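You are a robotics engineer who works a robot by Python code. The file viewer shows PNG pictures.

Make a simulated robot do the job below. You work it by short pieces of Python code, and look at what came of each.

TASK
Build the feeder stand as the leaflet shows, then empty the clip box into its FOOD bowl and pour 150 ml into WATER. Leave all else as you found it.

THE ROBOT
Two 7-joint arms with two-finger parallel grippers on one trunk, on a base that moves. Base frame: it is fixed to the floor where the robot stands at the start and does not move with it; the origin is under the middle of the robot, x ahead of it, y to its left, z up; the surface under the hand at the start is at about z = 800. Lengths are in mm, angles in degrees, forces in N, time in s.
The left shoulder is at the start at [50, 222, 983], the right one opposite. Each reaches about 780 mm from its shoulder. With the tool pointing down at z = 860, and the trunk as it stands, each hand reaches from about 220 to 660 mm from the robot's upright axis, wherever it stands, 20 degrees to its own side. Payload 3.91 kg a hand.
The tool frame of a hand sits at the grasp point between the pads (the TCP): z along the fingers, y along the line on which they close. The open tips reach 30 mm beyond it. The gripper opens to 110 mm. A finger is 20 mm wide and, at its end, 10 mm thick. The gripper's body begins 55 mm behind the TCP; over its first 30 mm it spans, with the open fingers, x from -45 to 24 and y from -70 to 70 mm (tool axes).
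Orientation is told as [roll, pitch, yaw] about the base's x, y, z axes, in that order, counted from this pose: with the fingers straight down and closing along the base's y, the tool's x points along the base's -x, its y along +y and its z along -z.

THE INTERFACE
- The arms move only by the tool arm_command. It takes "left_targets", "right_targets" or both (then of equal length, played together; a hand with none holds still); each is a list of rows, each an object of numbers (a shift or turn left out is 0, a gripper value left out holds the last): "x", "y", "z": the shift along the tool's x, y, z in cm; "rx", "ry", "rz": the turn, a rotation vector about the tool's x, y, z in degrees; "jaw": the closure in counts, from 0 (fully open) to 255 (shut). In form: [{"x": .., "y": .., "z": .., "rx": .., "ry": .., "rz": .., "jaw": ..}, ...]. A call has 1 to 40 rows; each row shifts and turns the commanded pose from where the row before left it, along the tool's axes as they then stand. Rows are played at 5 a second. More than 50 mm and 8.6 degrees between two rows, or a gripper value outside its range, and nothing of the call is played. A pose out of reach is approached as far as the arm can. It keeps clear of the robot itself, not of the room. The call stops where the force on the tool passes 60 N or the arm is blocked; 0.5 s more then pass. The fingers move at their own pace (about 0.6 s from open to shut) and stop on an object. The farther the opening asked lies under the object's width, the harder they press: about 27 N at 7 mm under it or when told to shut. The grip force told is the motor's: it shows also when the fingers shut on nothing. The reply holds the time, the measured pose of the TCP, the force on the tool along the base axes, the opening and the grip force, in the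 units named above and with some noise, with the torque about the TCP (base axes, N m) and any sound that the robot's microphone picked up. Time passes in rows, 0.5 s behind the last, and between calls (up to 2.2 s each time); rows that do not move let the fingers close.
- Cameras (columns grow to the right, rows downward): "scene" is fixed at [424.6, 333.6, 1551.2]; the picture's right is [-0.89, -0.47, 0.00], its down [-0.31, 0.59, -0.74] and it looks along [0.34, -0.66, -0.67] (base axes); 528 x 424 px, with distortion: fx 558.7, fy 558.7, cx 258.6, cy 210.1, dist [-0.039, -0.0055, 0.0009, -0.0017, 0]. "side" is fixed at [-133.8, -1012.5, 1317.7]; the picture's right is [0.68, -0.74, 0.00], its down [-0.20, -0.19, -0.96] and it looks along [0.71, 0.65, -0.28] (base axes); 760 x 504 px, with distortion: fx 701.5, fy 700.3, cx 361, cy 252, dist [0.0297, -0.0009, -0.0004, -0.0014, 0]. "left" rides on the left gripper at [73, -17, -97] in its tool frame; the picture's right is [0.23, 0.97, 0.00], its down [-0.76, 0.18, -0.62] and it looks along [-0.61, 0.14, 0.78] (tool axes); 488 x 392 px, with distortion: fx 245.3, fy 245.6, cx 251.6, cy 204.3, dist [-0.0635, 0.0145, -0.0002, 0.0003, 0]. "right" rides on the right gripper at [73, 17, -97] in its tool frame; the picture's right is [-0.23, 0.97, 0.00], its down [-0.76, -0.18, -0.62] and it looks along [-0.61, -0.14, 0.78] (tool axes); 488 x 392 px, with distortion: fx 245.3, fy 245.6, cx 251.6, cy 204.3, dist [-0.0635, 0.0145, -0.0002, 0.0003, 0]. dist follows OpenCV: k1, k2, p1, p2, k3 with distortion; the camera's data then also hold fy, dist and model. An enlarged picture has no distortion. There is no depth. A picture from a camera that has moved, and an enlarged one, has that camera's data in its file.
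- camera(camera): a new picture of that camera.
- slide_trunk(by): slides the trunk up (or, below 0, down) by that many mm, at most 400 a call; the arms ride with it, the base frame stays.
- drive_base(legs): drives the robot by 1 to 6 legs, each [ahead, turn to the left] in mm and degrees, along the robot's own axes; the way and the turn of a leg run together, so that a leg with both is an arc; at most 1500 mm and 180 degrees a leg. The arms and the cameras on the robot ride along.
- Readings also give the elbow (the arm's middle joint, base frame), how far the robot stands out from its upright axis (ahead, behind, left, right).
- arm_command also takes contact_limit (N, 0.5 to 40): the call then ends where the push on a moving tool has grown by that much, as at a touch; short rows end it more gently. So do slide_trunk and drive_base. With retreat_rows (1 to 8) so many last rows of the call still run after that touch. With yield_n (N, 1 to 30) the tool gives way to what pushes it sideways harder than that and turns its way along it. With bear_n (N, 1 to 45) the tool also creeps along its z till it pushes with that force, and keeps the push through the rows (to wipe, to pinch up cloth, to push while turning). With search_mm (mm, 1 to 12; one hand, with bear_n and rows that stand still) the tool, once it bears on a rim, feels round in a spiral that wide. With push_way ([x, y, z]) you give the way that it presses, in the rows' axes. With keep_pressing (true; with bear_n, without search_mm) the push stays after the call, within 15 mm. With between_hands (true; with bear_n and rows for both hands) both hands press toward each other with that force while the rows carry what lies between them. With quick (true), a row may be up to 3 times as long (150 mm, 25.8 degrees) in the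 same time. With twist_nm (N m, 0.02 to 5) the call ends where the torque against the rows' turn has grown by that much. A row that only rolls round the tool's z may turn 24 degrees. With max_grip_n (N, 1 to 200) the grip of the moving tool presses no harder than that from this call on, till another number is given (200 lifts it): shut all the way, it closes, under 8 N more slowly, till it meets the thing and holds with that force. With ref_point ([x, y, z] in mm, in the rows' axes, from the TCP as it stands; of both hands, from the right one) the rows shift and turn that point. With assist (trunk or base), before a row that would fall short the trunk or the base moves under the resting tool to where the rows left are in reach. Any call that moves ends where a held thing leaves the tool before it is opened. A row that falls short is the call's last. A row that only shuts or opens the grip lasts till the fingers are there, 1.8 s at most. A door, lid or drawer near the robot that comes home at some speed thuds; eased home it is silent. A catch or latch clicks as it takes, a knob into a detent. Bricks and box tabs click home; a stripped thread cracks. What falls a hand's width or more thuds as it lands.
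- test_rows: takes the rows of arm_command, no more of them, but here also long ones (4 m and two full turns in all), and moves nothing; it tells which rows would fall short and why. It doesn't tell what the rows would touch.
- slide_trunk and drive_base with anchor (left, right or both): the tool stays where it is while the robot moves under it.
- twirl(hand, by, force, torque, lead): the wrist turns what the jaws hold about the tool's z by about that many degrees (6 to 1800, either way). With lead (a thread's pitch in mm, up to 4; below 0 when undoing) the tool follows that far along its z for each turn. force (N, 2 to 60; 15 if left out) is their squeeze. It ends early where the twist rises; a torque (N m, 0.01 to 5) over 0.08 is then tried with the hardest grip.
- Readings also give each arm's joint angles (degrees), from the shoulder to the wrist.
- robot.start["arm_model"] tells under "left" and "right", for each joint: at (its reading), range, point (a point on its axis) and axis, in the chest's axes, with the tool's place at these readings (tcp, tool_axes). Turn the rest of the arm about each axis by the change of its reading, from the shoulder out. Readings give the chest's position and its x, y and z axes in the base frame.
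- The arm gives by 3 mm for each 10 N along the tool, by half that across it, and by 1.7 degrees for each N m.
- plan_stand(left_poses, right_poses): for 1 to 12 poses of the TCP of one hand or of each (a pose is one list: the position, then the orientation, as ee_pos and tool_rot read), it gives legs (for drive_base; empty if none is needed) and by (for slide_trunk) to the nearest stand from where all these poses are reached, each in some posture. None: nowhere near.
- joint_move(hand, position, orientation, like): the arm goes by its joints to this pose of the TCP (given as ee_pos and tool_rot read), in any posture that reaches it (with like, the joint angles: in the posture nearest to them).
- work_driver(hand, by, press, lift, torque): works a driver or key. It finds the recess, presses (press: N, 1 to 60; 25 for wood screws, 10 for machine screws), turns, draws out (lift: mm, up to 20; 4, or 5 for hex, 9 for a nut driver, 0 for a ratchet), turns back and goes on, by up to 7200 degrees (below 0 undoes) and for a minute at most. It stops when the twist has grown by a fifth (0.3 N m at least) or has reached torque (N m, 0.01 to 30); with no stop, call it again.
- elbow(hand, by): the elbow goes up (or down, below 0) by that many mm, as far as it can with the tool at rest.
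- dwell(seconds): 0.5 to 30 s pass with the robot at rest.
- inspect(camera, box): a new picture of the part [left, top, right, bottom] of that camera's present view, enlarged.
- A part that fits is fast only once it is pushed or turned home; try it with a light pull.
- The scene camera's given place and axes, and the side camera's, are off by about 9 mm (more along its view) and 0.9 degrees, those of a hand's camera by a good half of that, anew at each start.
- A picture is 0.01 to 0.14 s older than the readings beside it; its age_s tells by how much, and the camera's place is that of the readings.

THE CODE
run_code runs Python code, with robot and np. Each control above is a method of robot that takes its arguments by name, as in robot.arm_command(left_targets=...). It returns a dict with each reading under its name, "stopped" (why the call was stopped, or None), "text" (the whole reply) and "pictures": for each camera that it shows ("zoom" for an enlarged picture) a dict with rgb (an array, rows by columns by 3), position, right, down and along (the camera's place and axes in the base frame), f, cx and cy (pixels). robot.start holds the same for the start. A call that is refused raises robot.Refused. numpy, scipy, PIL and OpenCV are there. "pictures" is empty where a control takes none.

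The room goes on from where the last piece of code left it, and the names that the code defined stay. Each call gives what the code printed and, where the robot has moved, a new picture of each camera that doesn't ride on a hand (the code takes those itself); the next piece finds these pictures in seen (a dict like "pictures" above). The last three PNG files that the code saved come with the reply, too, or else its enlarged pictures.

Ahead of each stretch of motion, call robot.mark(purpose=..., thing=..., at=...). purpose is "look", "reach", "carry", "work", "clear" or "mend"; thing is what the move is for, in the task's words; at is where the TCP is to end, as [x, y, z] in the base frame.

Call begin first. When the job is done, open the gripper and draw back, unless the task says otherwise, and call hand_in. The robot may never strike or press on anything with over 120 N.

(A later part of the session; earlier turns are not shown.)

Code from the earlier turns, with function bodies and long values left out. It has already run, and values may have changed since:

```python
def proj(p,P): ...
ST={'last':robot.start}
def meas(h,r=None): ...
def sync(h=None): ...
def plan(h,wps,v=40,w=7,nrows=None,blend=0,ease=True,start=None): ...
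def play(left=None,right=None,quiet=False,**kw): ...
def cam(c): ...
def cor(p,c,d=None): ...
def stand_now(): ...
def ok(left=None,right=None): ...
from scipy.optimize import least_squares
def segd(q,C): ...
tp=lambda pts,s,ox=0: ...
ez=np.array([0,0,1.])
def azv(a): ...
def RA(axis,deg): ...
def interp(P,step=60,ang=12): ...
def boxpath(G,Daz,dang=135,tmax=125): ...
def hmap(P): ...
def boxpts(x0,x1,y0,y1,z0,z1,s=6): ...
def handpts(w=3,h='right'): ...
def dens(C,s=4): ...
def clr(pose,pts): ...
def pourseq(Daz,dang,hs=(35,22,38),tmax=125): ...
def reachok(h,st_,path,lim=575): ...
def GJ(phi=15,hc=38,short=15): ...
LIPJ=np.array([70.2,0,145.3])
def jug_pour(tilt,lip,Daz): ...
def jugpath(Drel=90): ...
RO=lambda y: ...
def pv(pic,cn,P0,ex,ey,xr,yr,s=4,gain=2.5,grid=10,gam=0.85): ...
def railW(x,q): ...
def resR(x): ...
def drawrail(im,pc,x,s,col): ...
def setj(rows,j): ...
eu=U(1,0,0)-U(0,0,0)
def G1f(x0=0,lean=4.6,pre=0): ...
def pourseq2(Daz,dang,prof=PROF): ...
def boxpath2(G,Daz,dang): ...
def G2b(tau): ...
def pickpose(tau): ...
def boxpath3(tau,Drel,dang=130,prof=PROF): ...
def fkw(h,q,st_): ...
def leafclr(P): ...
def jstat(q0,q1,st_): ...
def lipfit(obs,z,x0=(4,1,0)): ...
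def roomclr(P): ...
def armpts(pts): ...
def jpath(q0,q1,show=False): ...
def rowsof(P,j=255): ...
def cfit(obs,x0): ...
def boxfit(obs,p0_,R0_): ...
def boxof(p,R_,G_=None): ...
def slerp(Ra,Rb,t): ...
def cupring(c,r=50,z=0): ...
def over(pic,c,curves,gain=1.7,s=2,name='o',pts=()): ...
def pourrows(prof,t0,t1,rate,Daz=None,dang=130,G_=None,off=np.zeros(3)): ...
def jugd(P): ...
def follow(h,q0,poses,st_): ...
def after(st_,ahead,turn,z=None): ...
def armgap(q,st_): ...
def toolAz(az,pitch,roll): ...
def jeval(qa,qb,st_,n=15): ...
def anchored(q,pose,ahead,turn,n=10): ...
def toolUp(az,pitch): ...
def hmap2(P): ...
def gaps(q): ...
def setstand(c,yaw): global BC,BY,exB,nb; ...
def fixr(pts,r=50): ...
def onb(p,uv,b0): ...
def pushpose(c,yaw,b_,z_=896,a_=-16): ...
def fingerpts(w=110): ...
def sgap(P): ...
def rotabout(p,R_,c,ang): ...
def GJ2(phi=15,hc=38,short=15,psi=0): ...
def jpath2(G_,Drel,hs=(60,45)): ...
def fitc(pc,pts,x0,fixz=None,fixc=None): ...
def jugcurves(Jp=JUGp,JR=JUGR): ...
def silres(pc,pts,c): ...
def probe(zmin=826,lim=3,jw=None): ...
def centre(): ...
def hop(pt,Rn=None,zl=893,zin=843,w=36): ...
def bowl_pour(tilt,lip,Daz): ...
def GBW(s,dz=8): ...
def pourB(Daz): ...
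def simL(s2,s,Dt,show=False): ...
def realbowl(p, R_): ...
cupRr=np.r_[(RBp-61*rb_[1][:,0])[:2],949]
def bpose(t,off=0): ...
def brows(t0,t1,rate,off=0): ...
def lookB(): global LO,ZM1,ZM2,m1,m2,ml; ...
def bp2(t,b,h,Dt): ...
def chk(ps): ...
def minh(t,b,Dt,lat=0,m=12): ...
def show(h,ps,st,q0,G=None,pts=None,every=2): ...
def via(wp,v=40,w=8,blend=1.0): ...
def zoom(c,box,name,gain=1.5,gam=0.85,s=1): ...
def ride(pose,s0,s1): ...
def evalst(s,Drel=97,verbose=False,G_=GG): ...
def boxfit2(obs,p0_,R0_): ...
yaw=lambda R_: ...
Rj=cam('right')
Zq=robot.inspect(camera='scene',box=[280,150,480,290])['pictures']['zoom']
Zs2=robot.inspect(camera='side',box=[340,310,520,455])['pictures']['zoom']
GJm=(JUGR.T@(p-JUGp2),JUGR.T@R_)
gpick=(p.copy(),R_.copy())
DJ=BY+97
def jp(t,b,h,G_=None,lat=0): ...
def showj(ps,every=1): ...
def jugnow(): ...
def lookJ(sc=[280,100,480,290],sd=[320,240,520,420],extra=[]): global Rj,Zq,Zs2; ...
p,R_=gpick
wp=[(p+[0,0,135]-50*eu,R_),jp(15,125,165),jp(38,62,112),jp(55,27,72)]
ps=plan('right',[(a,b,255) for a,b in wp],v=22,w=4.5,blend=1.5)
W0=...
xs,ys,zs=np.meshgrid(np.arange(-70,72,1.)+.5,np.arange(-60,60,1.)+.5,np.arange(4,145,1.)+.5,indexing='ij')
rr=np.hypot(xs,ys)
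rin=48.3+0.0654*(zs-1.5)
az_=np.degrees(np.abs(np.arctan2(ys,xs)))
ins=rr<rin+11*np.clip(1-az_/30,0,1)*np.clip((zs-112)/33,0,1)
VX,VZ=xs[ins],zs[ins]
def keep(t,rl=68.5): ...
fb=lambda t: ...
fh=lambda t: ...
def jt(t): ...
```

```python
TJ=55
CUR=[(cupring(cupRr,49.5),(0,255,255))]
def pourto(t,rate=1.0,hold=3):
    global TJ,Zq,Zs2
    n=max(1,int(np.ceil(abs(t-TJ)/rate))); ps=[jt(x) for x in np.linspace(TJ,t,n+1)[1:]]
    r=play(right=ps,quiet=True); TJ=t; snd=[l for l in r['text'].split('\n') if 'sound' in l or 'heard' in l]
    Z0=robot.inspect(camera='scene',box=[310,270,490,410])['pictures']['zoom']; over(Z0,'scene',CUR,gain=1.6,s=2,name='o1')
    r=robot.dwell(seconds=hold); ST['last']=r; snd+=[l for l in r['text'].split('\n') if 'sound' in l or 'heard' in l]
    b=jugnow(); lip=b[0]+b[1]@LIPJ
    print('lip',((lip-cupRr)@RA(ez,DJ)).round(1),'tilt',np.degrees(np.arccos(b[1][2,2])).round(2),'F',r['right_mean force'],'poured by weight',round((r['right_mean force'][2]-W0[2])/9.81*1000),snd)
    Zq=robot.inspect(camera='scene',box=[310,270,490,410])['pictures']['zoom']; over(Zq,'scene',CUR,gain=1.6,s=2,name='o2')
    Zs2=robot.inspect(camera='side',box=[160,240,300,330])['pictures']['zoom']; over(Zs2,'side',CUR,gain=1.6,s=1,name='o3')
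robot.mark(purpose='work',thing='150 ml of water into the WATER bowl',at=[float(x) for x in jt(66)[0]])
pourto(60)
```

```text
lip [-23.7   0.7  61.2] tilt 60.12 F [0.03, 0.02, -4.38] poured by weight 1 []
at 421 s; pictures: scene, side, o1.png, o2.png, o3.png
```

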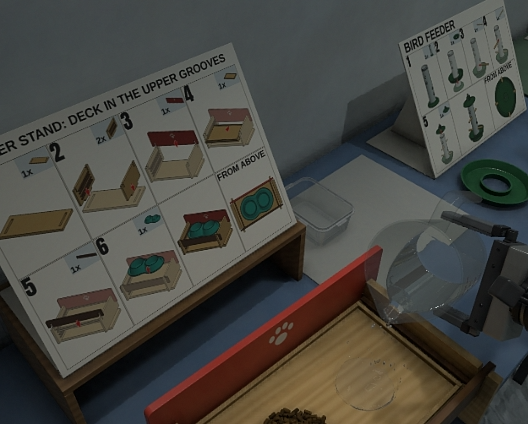

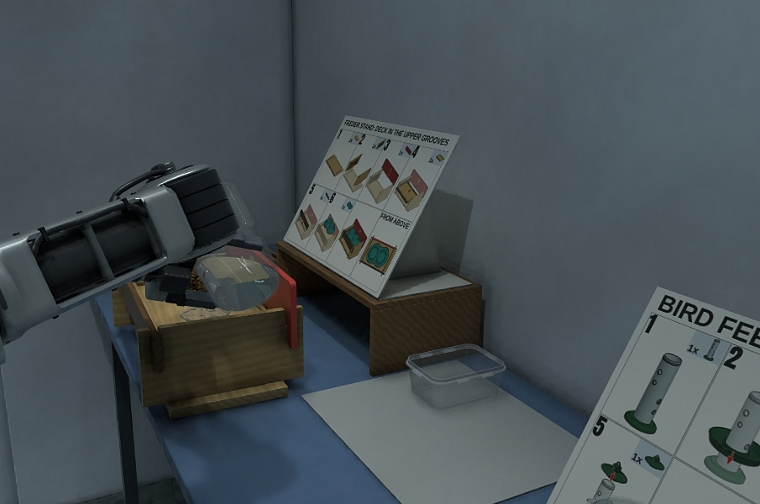

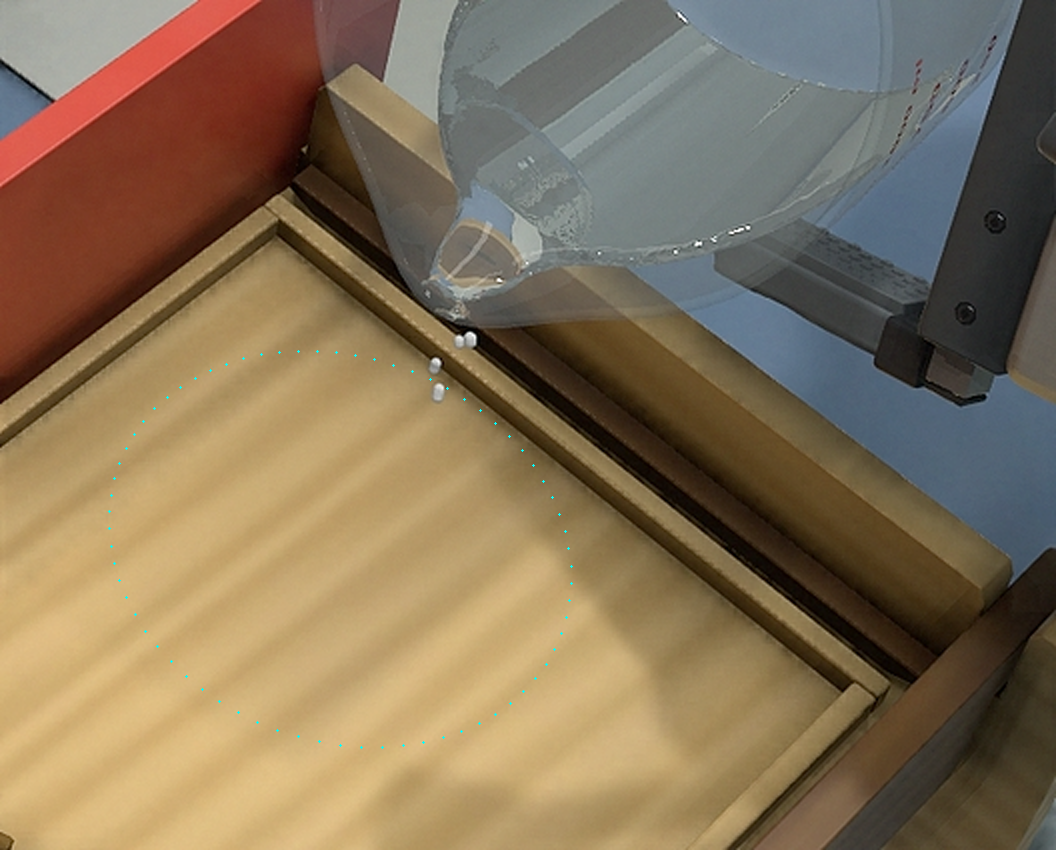

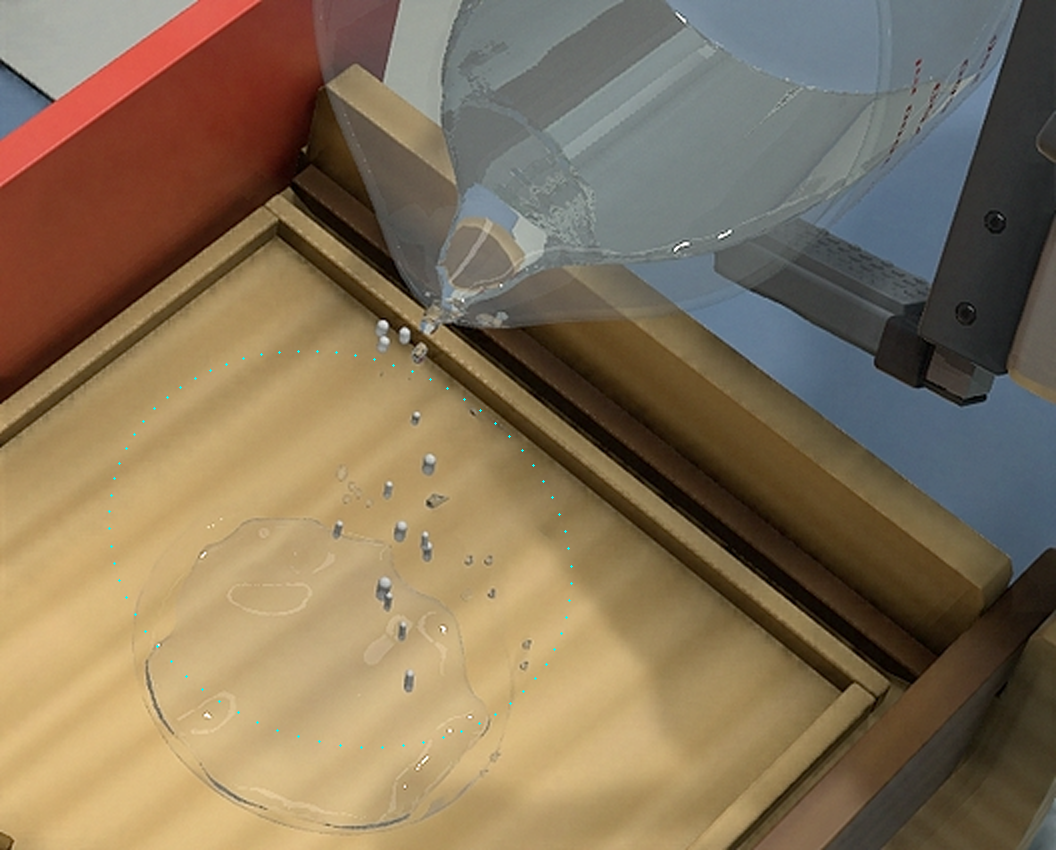

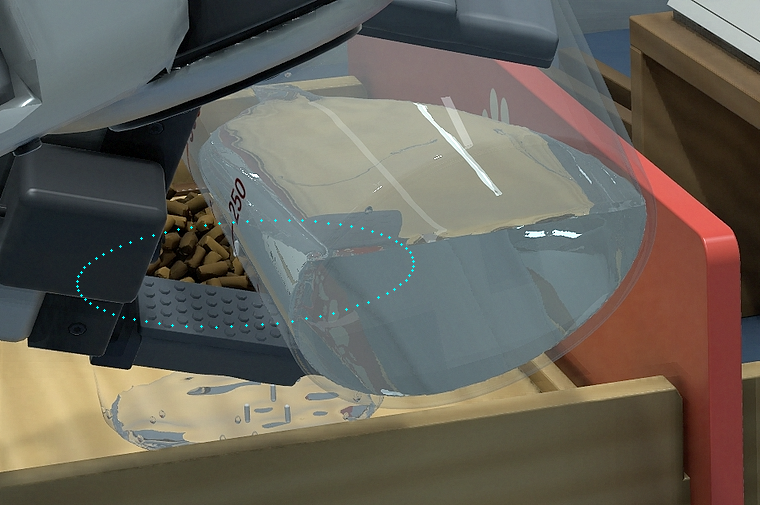

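```python
fb=lambda t:np.interp(t,[55,60,62,70,80],[27,23,14,14,14]); fh=lambda t:np.interp(t,[55,60,64,70,76,80],[72,60,48,36,27,24])
showj([jt(t) for t in (62,64,66,70,74)])
pourto(63,rate=0.6,hold=3)
```

```text
0 [ 485.  -57. 1020.] [ 101.   32. -117.   86.   35. -105. -128.] tilt 62 jug [395, 222] 29 ('red', 27) hand 14 13
1 [ 485.  -56. 1018.] [ 101.   31. -118.   85.   35. -105. -130.] tilt 64 jug [396, 221] 27 ('side', 27) hand 11 12
2 [ 485.  -55. 1018.] [ 101.   31. -118.   84.   36. -106. -132.] tilt 66 jug [396, 223] 28 ('side', 27) hand 13 12
3 [ 484.  -53. 1019.] [ 101.   29. -119.   82.   36. -106. -135.] tilt 70 jug [396, 224] 28 ('side', 27) hand 12 13
4 [ 484.  -51. 1021.] [ 101.   28. -120.   81.   37. -106. -139.] tilt 74 jug [396, 226] 29 ('red', 28) hand 15 14
lip [-13.1  -0.9  51. ] tilt 63.04 F [-0.14, 0.13, -4.03] poured by weight 37 []
at 429 s; pictures: scene, side, o1.png, o2.png, o3.png
```

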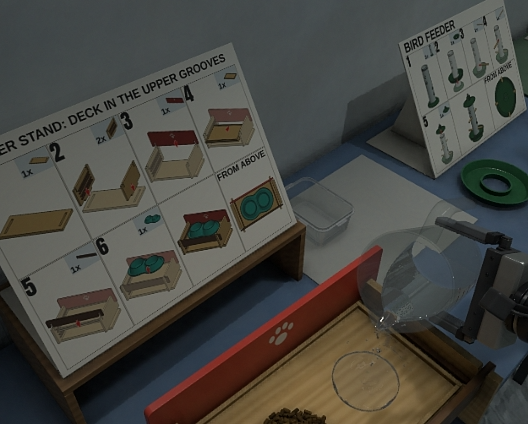

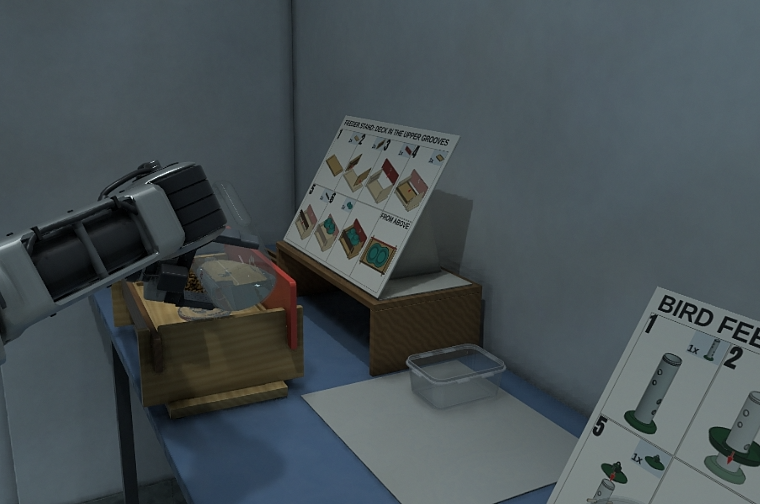

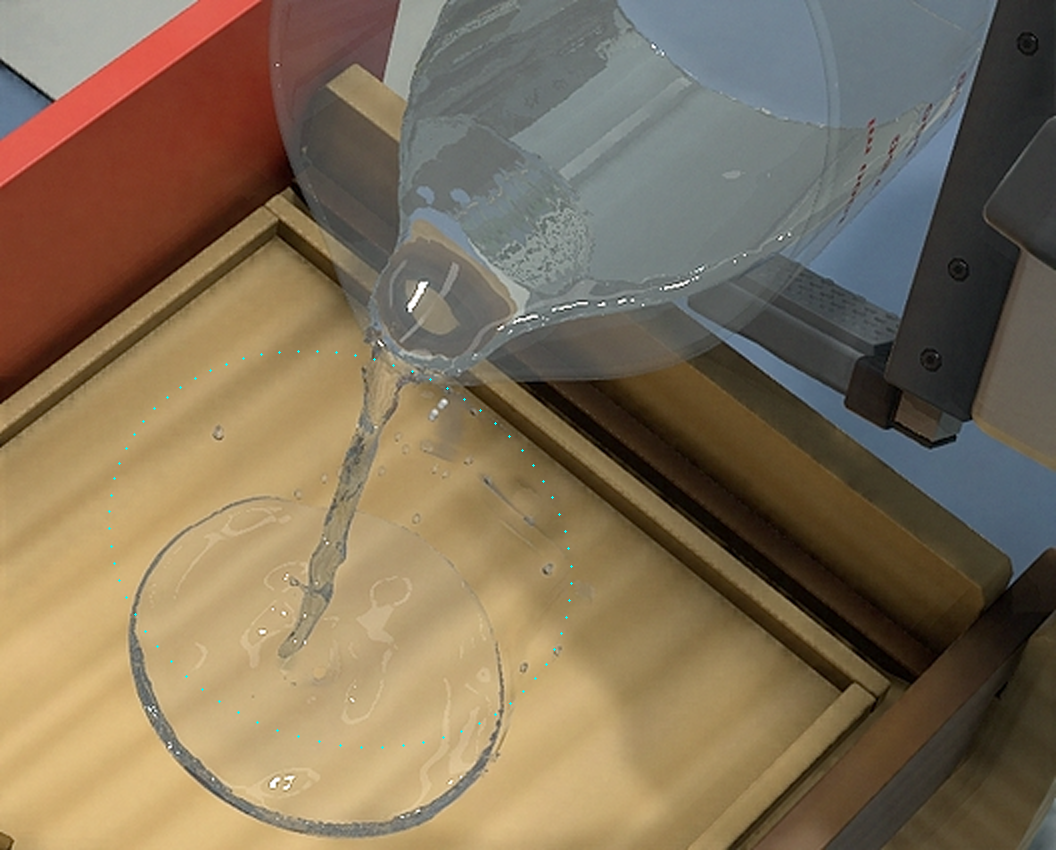

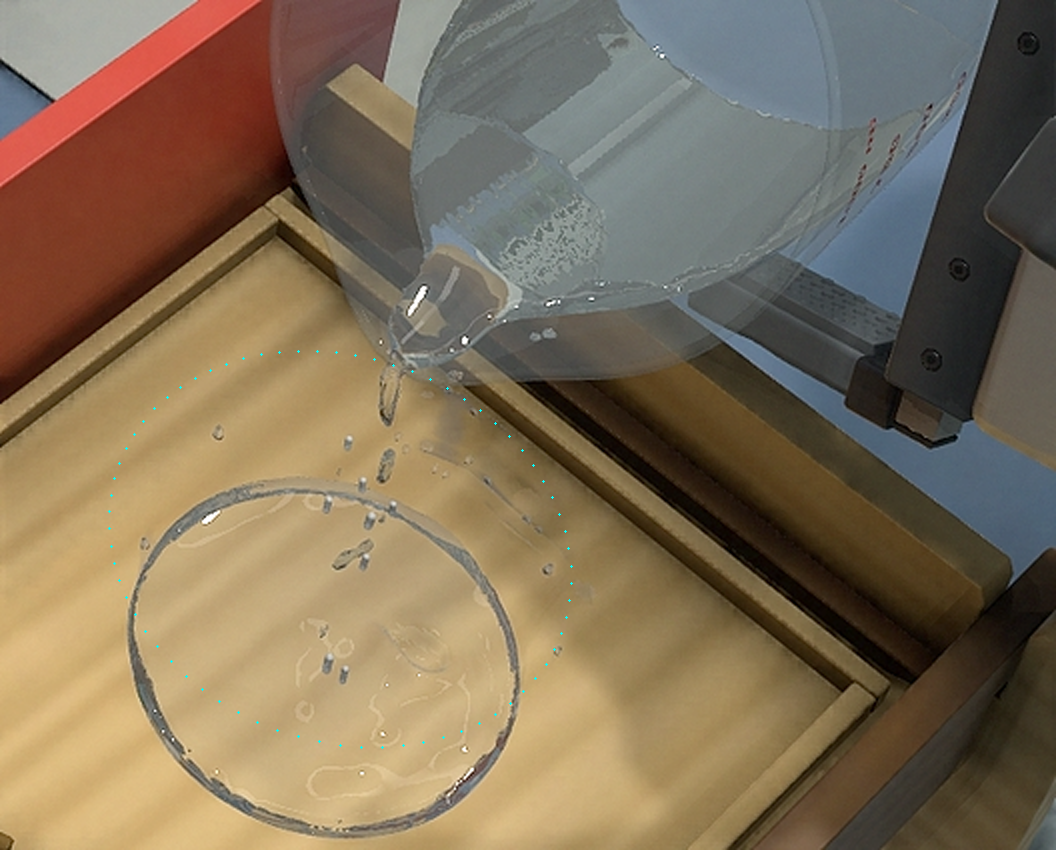

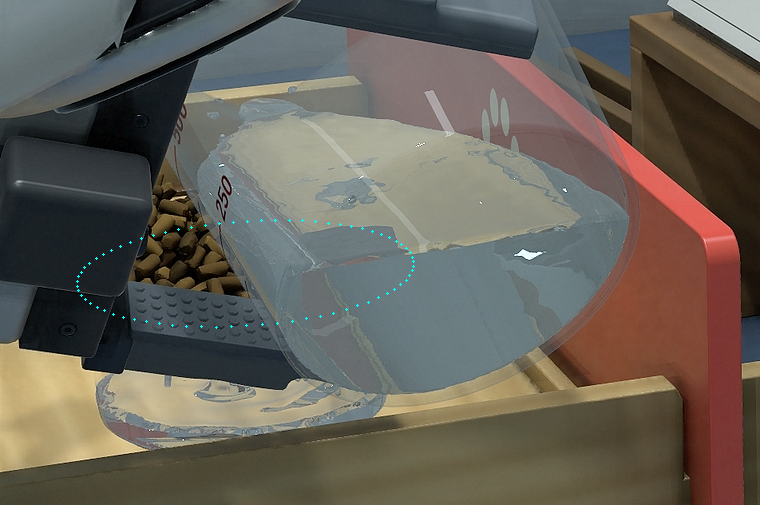

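```python
pourto(66,rate=0.5,hold=2)
r=robot.dwell(seconds=2); ST['last']=r; print('poured by weight',round((r['right_mean force'][2]-W0[2])/9.81*1000),r['right_mean force'])
Zq=robot.inspect(camera='scene',box=[310,270,490,410])['pictures']['zoom']; over(Zq,'scene',CUR,gain=1.6,s=2,name='o2')
Zs2=robot.inspect(camera='side',box=[160,255,286,339])['pictures']['zoom']; over(Zs2,'side',CUR,gain=1.6,s=2,name='o3')
```

```text
lip [-13.9   0.   45.2] tilt 65.93 F [0.08, -0.01, -3.42] poured by weight 99 []
poured by weight 87 [0.04, 0.15, -3.54]
at 439 s; pictures: scene, side, o1.png, o2.png, o3.png
```

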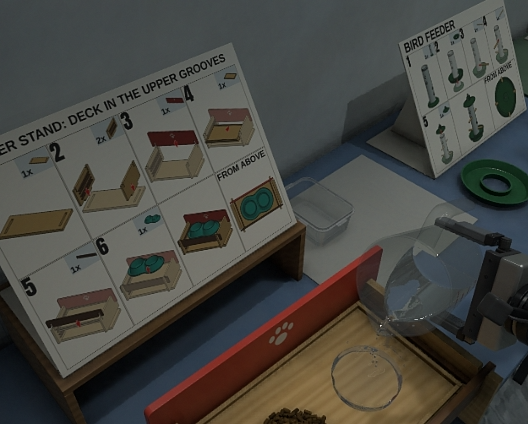

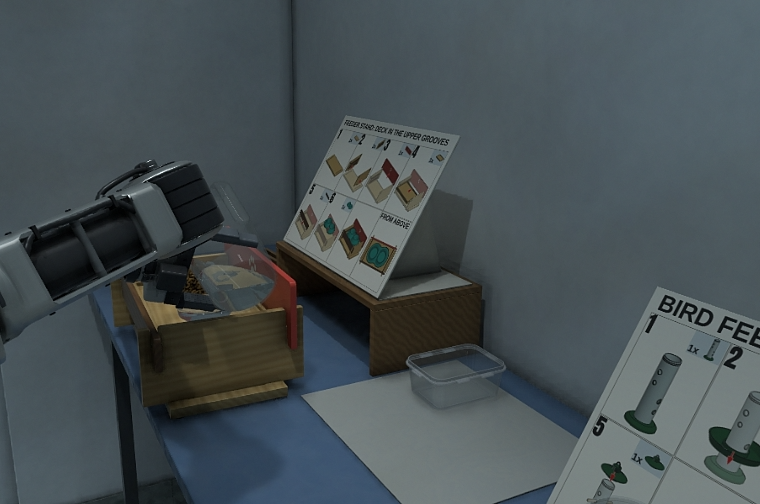

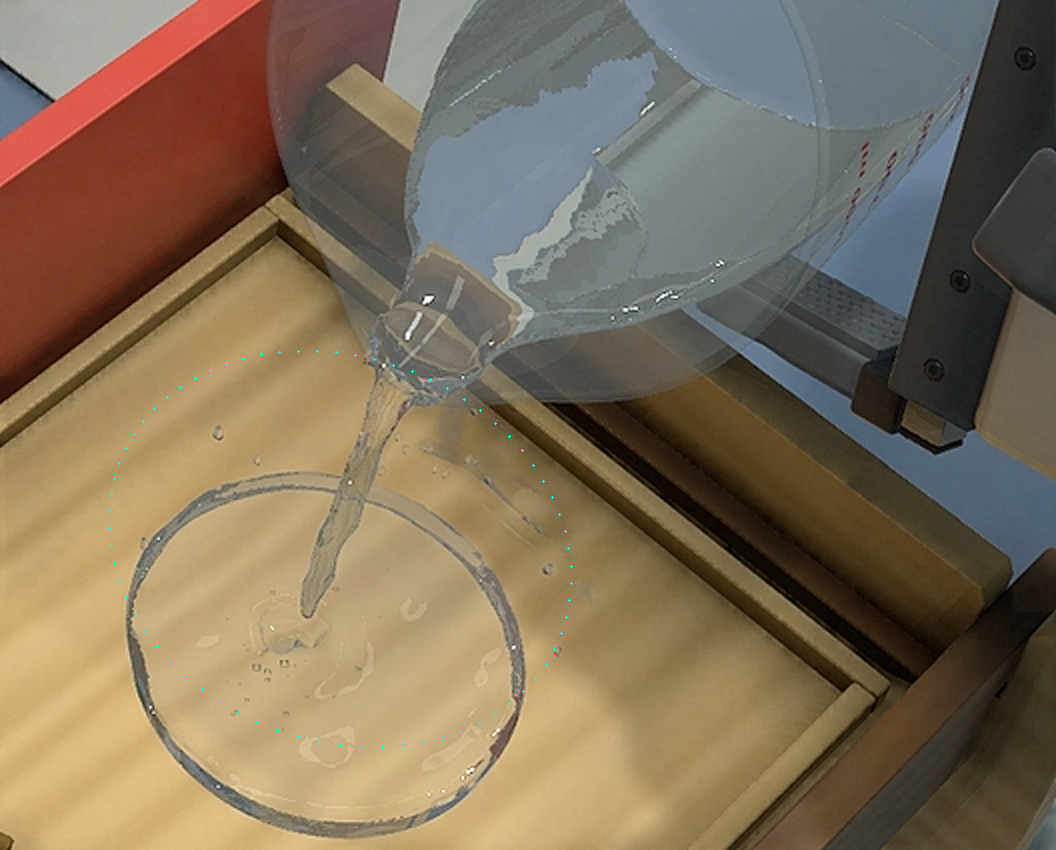

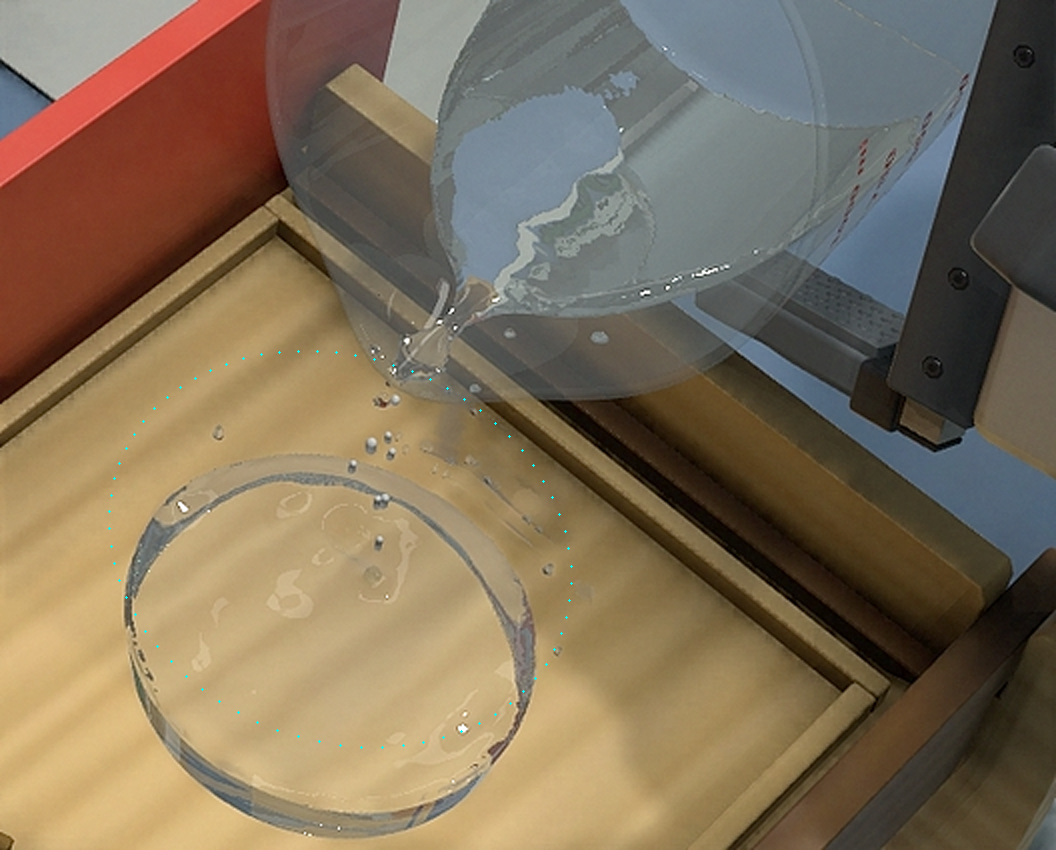

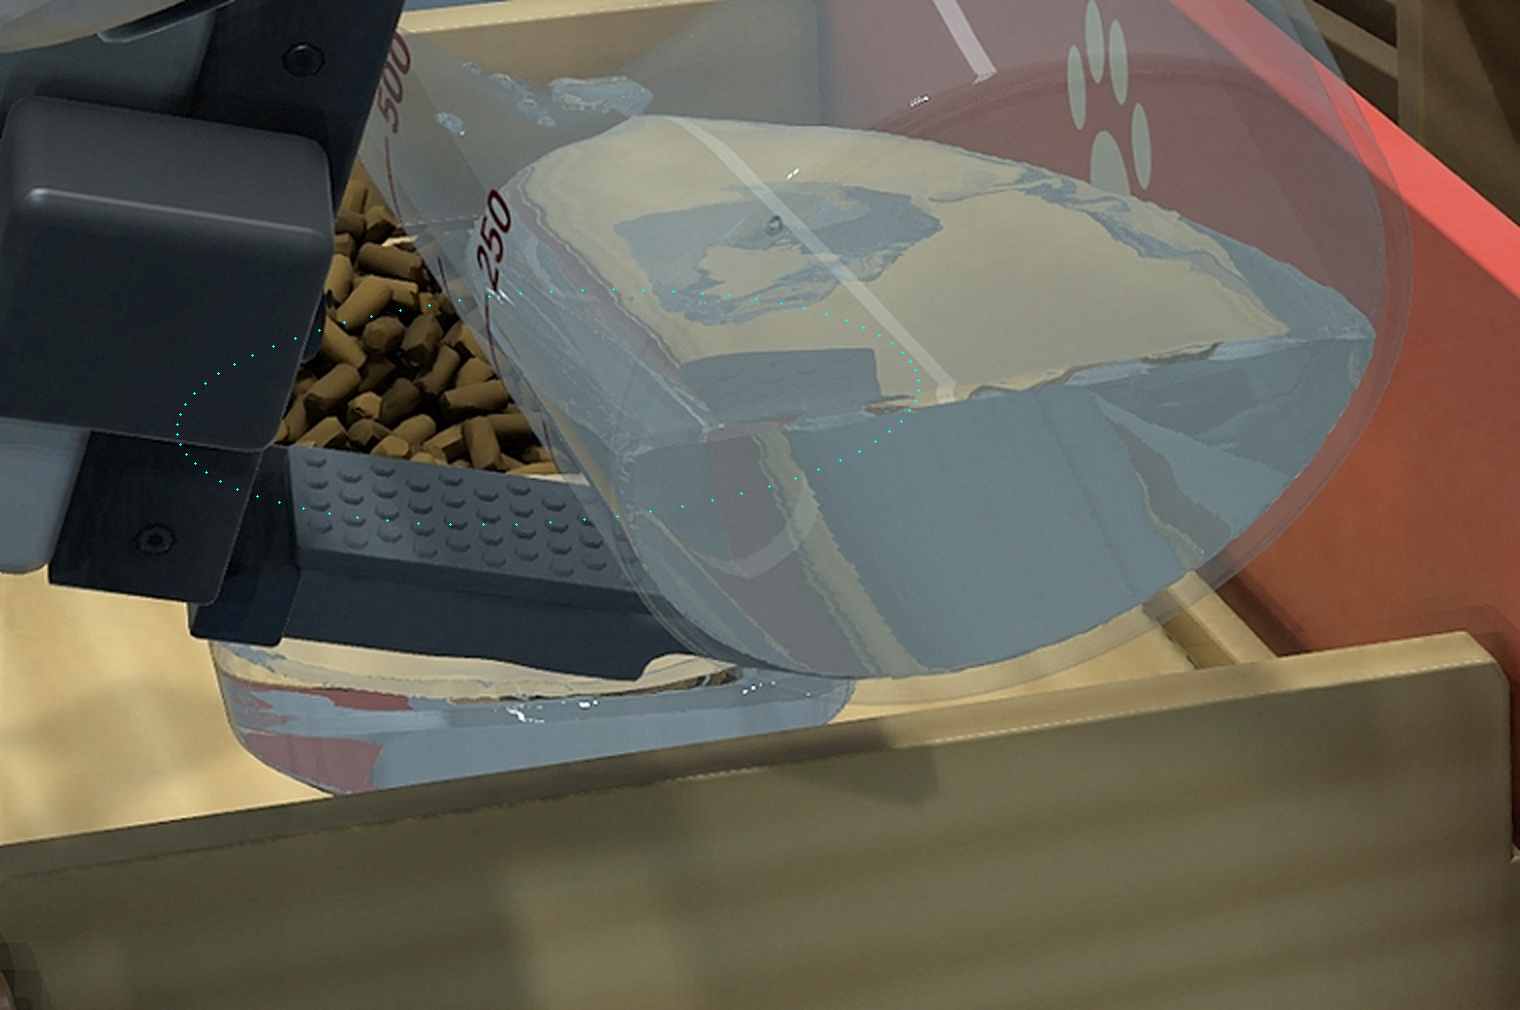

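```python
pcq=cor(Zq,'scene'); pcs=cor(Zs2,'side')
top_c=tp([[300,454],[230,464],[400,472],[480,524],[527,603],[535,650],[515,730],[470,783],[380,812],[290,802],[200,748],[140,660],[126,600],[160,510]],2)
top_s=tp([[300,686],[400,697],[500,701],[600,697],[700,690]],2)
def circ(x,y,z,r_): t=np.linspace(0,2*np.pi,361); return np.stack([x+r_*np.cos(t),y+r_*np.sin(t),z+0*t],1)
def wfit(obs,x0=None):
    def res(x):
        o=[]
        for pc,pts in obs:
            C=circ(*x); cc=proj(pc,C); s=np.linalg.norm(pc['position']-C[0])/pc['f']; o+=[segd(q,cc)*s for q in pts]
        return np.array(o)
    s=least_squares(res,x0 or [cupRr[0],cupRr[1],922,44]); return s.x,np.sqrt(np.mean(s.fun**2))
x,e=wfit([(pcq,top_c),(pcs,top_s)]); print(x.round(1),cupRr.round(1),e)
def vol(z,zf=906.5): 
    zz=np.linspace(zf,z,100); r_=42.2+0.175*(zz-910.5)-np.where(zz<zf+4,4-np.sqrt(np.clip(16-(zf+4-zz)**2,0,16)),0); return np.trapezoid(np.pi*r_**2,zz)/1000
for z in (918,920,922,924,926,928,930,932,934): print(z,round(vol(z)),round(42.2+0.175*(z-910.5),1))
cur=[(circ(*x)[::6],(255,0,0)),(circ(x[0],x[1],908,40.5)[::6],(255,0,255))]
over(Zq,'scene',cur,gain=1.6,s=2,name='o2'); _=over(Zs2,'side',cur,gain=1.6,s=2,name='o3')
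```

```text
[488.4 -80.7 921.9  44.8] [491.4 -83.4 949. ] 0.6278445112859291
918 64 43.5
920 76 43.9
922 89 44.2
924 101 44.6
926 114 44.9
928 126 45.3
930 139 45.6
932 152 46.0
934 166 46.3
at 439 s; pictures: o2.png, o3.png
```

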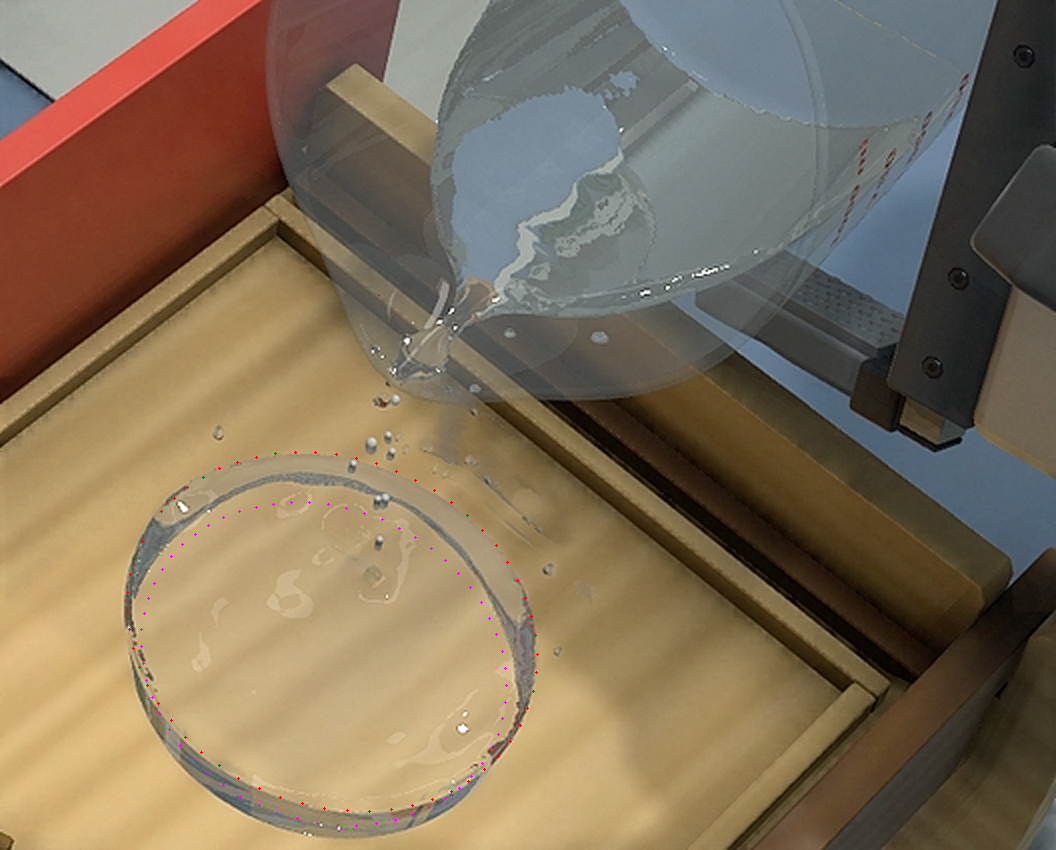

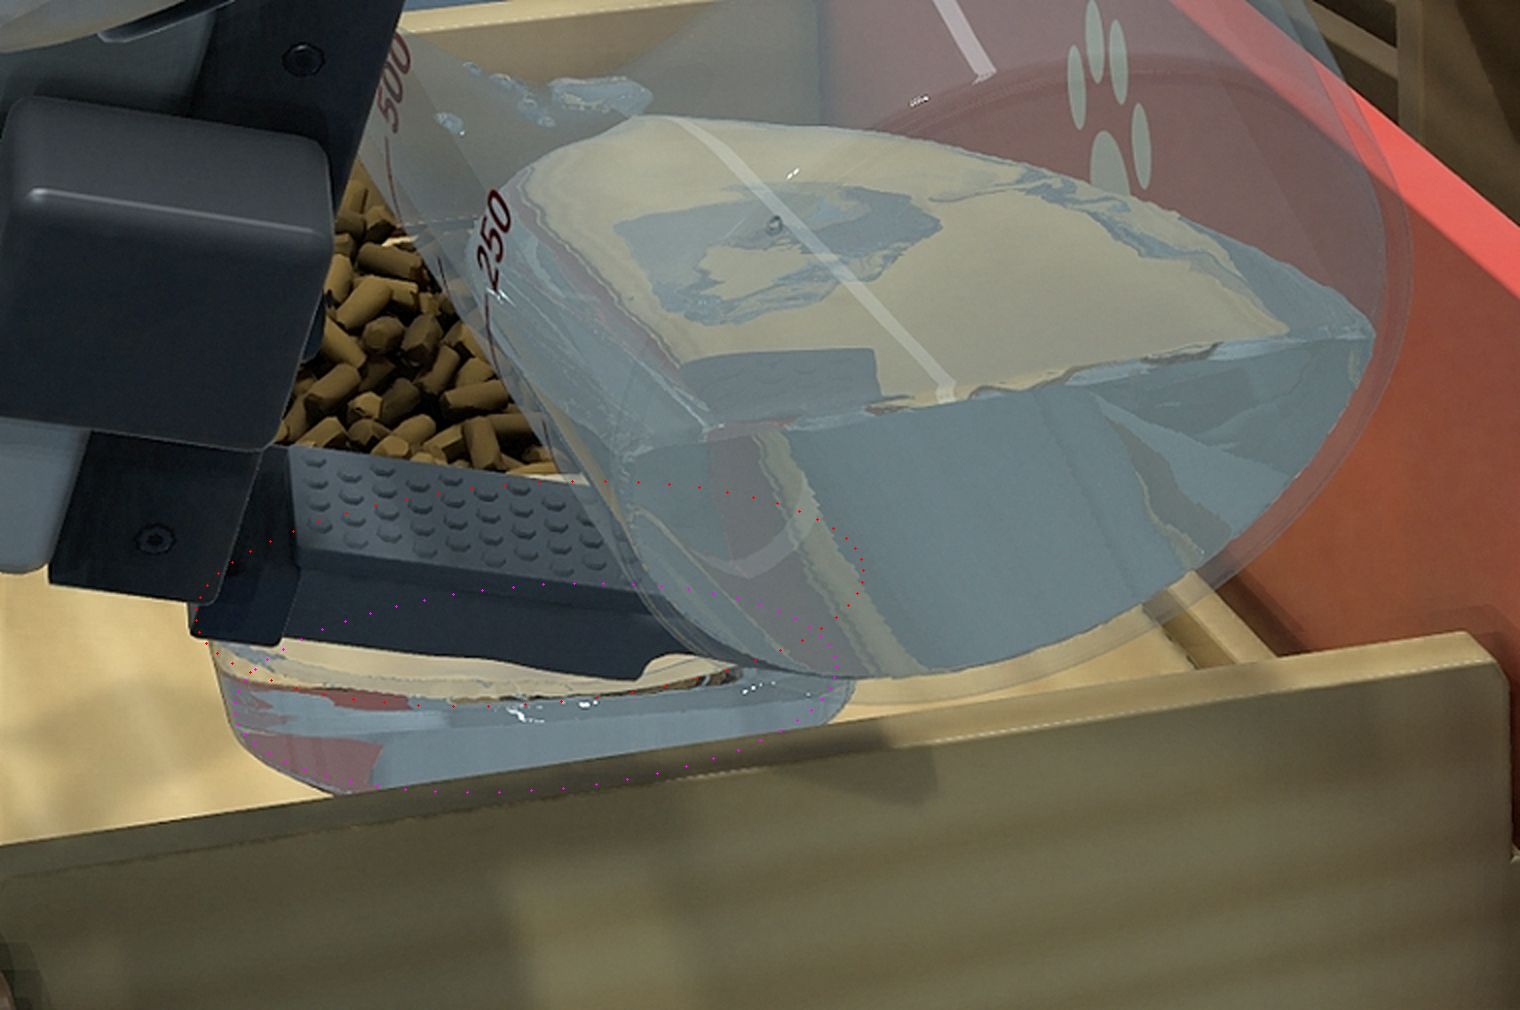

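```python
pourto(68.6,rate=0.5,hold=2)
r=robot.dwell(seconds=4); ST['last']=r; print('poured by weight',round((r['right_mean force'][2]-W0[2])/9.81*1000),r['right_mean force'])
Zq=robot.inspect(camera='scene',box=[310,320,420,420])['pictures']['zoom']; over(Zq,'scene',[],gain=1.6,s=2,name='o2')
Zs2=robot.inspect(camera='side',box=[160,255,286,339])['pictures']['zoom']; _=over(Zs2,'side',[],gain=1.6,s=2,name='o3')
```

```text
lip [-14.2   0.6  40. ] tilt 68.47 F [0.05, -0.05, -3.49] poured by weight 92 []
poured by weight 141 [-0.03, -0.06, -3.01]
at 451 s; pictures: scene, side, o1.png, o2.png, o3.png
```

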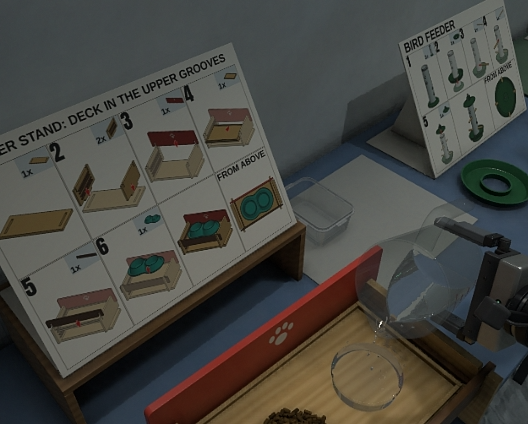

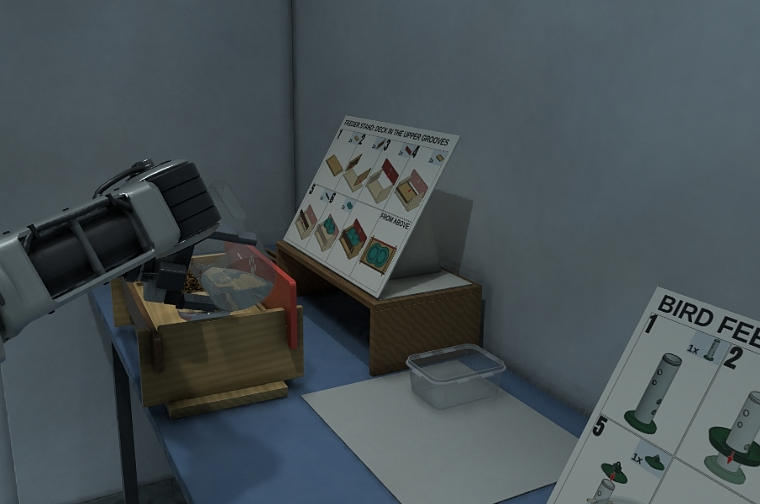

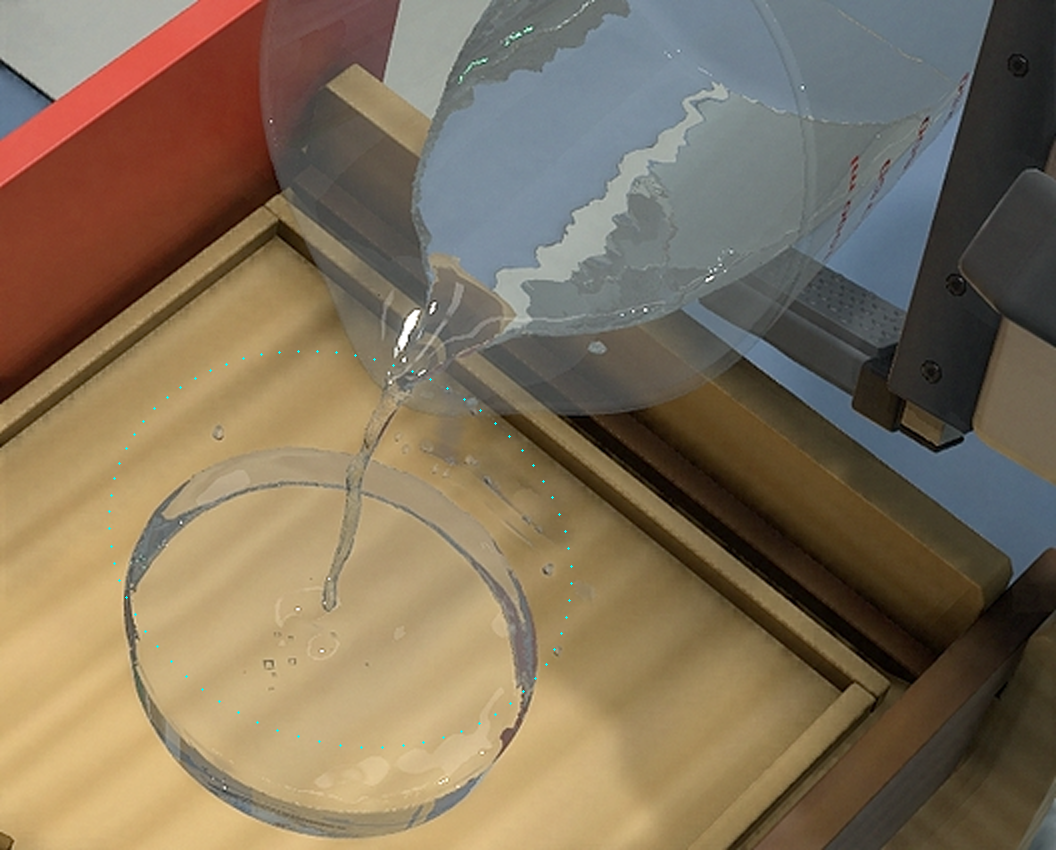

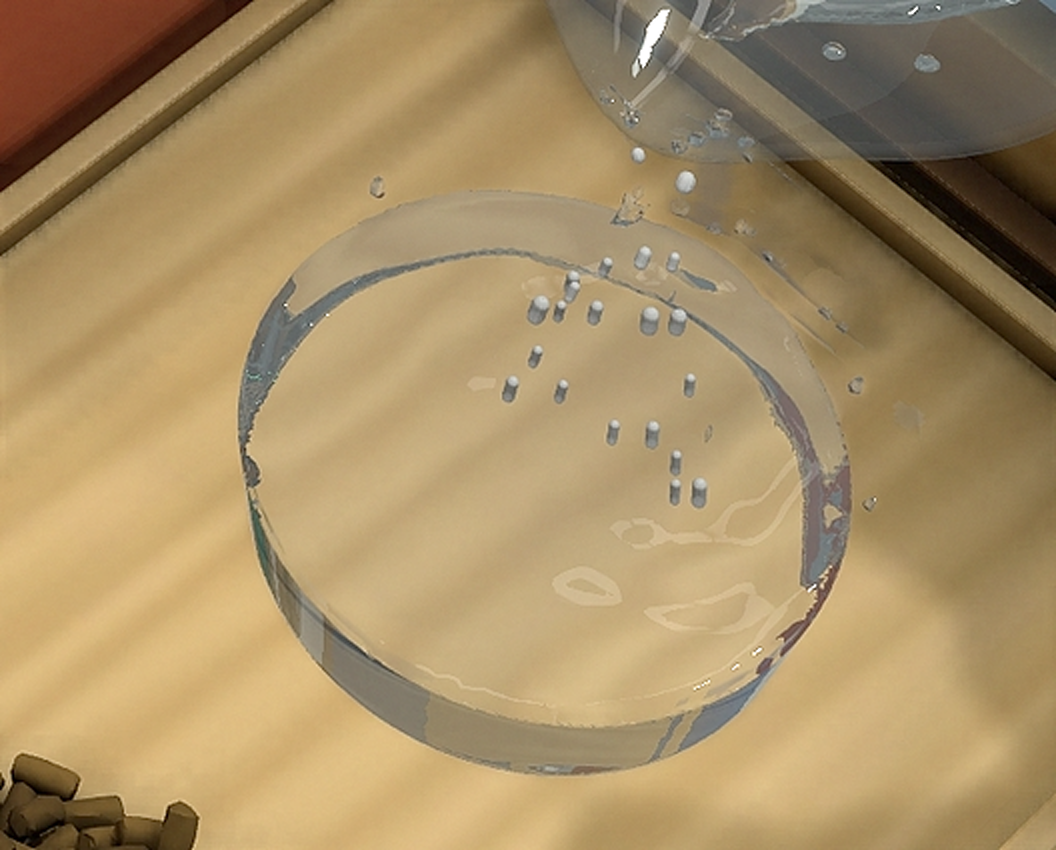

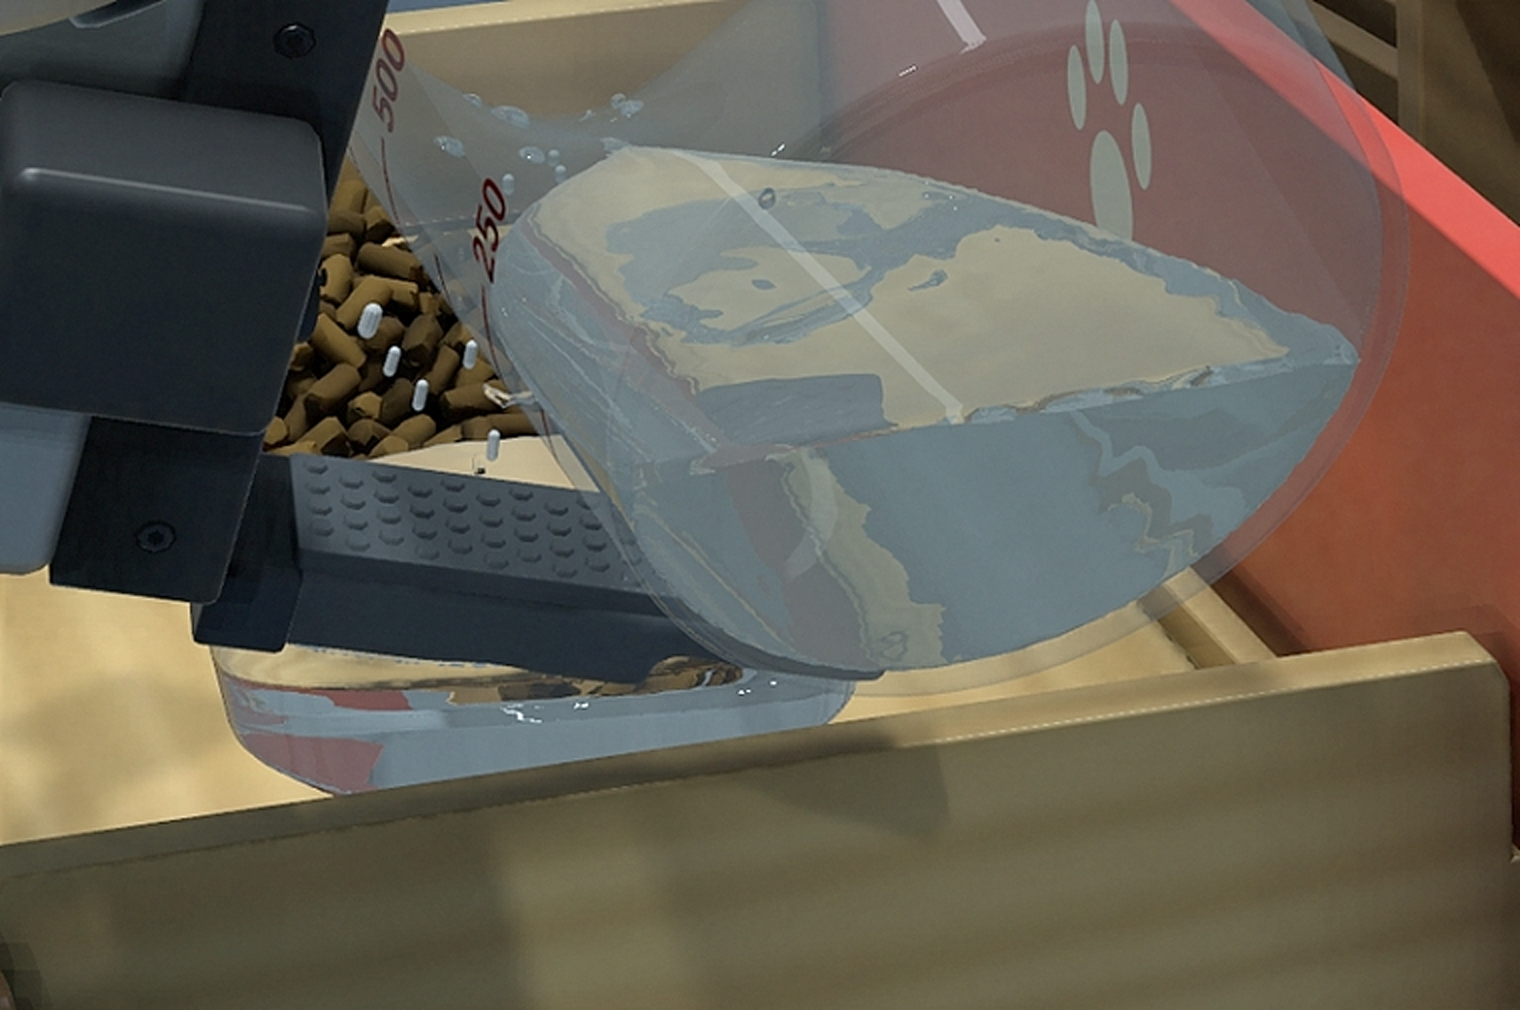

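```python
pcq=cor(Zq,'scene'); pcs=cor(Zs2,'side')
top_c=tp([[490,190],[400,203],[330,240],[290,280],[255,335],[238,420],[600,204],[700,243],[780,315],[830,400],[851,480],[845,545],[760,675],[690,710],[600,726],[500,716],[420,691],[330,635]],2)
top_s=tp([[385,457],[450,443],[500,437],[550,433]],2)
x,e=wfit([(pcq,top_c),(pcs,top_s)]); print('top',x.round(1),e)
# silhouette of the whole body: cone with rounded foot
sil_c=tp([[560,776],[480,768],[400,738],[330,682],[280,610],[640,765],[700,738],[760,688]],2)
sil_s=tp([[215,660],[222,690],[232,725],[250,753],[290,778],[330,793],[853,690],[842,712],[825,725]],2)
from scipy.spatial import ConvexHull
def body(cx,cy,zf,zt,rt,sl,f=4):
    zz=np.r_[zf+f*(1-np.cos(np.linspace(0,np.pi/2,6))),zt]; d=zz-zf
    r_=rt-sl*(zt-zz)-np.where(d<f,f-np.sqrt(np.clip(f*f-(f-d)**2,0,None)),0)
    return np.vstack([circ(cx,cy,z,a)[::3] for z,a in zip(zz,r_)]),zz,r_
def res(y):
    cx,cy,zf,zt,rt=y; B,_,_=body(cx,cy,zf,zt,rt,0.175); o=[]
    for pc,tops,sil in ((pcq,top_c,sil_c),(pcs,top_s,sil_s)):
        s=np.linalg.norm(pc['position']-B[0])/pc['f']; cc=proj(pc,circ(cx,cy,zt,rt)); o+=[segd(q,cc)*s for q in tops]
        q2=proj(pc,B); H=q2[ConvexHull(q2).vertices]; H=np.vstack([H,H[:1]]); o+=[segd(q,H)*s for q in sil]
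    return np.array(o)
s=least_squares(res,[x[0],x[1],905,x[2],x[3]]); y=s.x; print(y.round(1),np.sqrt(np.mean(s.fun**2)))
def volb(y):
    zz=np.linspace(y[2],y[3],200); _,z_,r_=body(*y,0.175); return np.trapezoid(np.pi*np.interp(zz,z_,r_)**2,zz)/1000
print('vol',volb(y))
cur=[(circ(y[0],y[1],y[3],y[4])[::6],(255,0,0)),(body(*y,0.175)[0][2*121:3*121:2],(255,0,255))]
over(Zq,'scene',cur,gain=1.6,s=2,name='o2'); _=over(Zs2,'side',cur,gain=1.6,s=2,name='o3')
```

```text
top [488.6 -79.4 928.1  46.2] 0.42366323824999
[489.2 -79.8 903.7 927.8  46.2] 0.6618893032113639
vol 146.07108338434745
at 451 s; pictures: o2.png, o3.png
```

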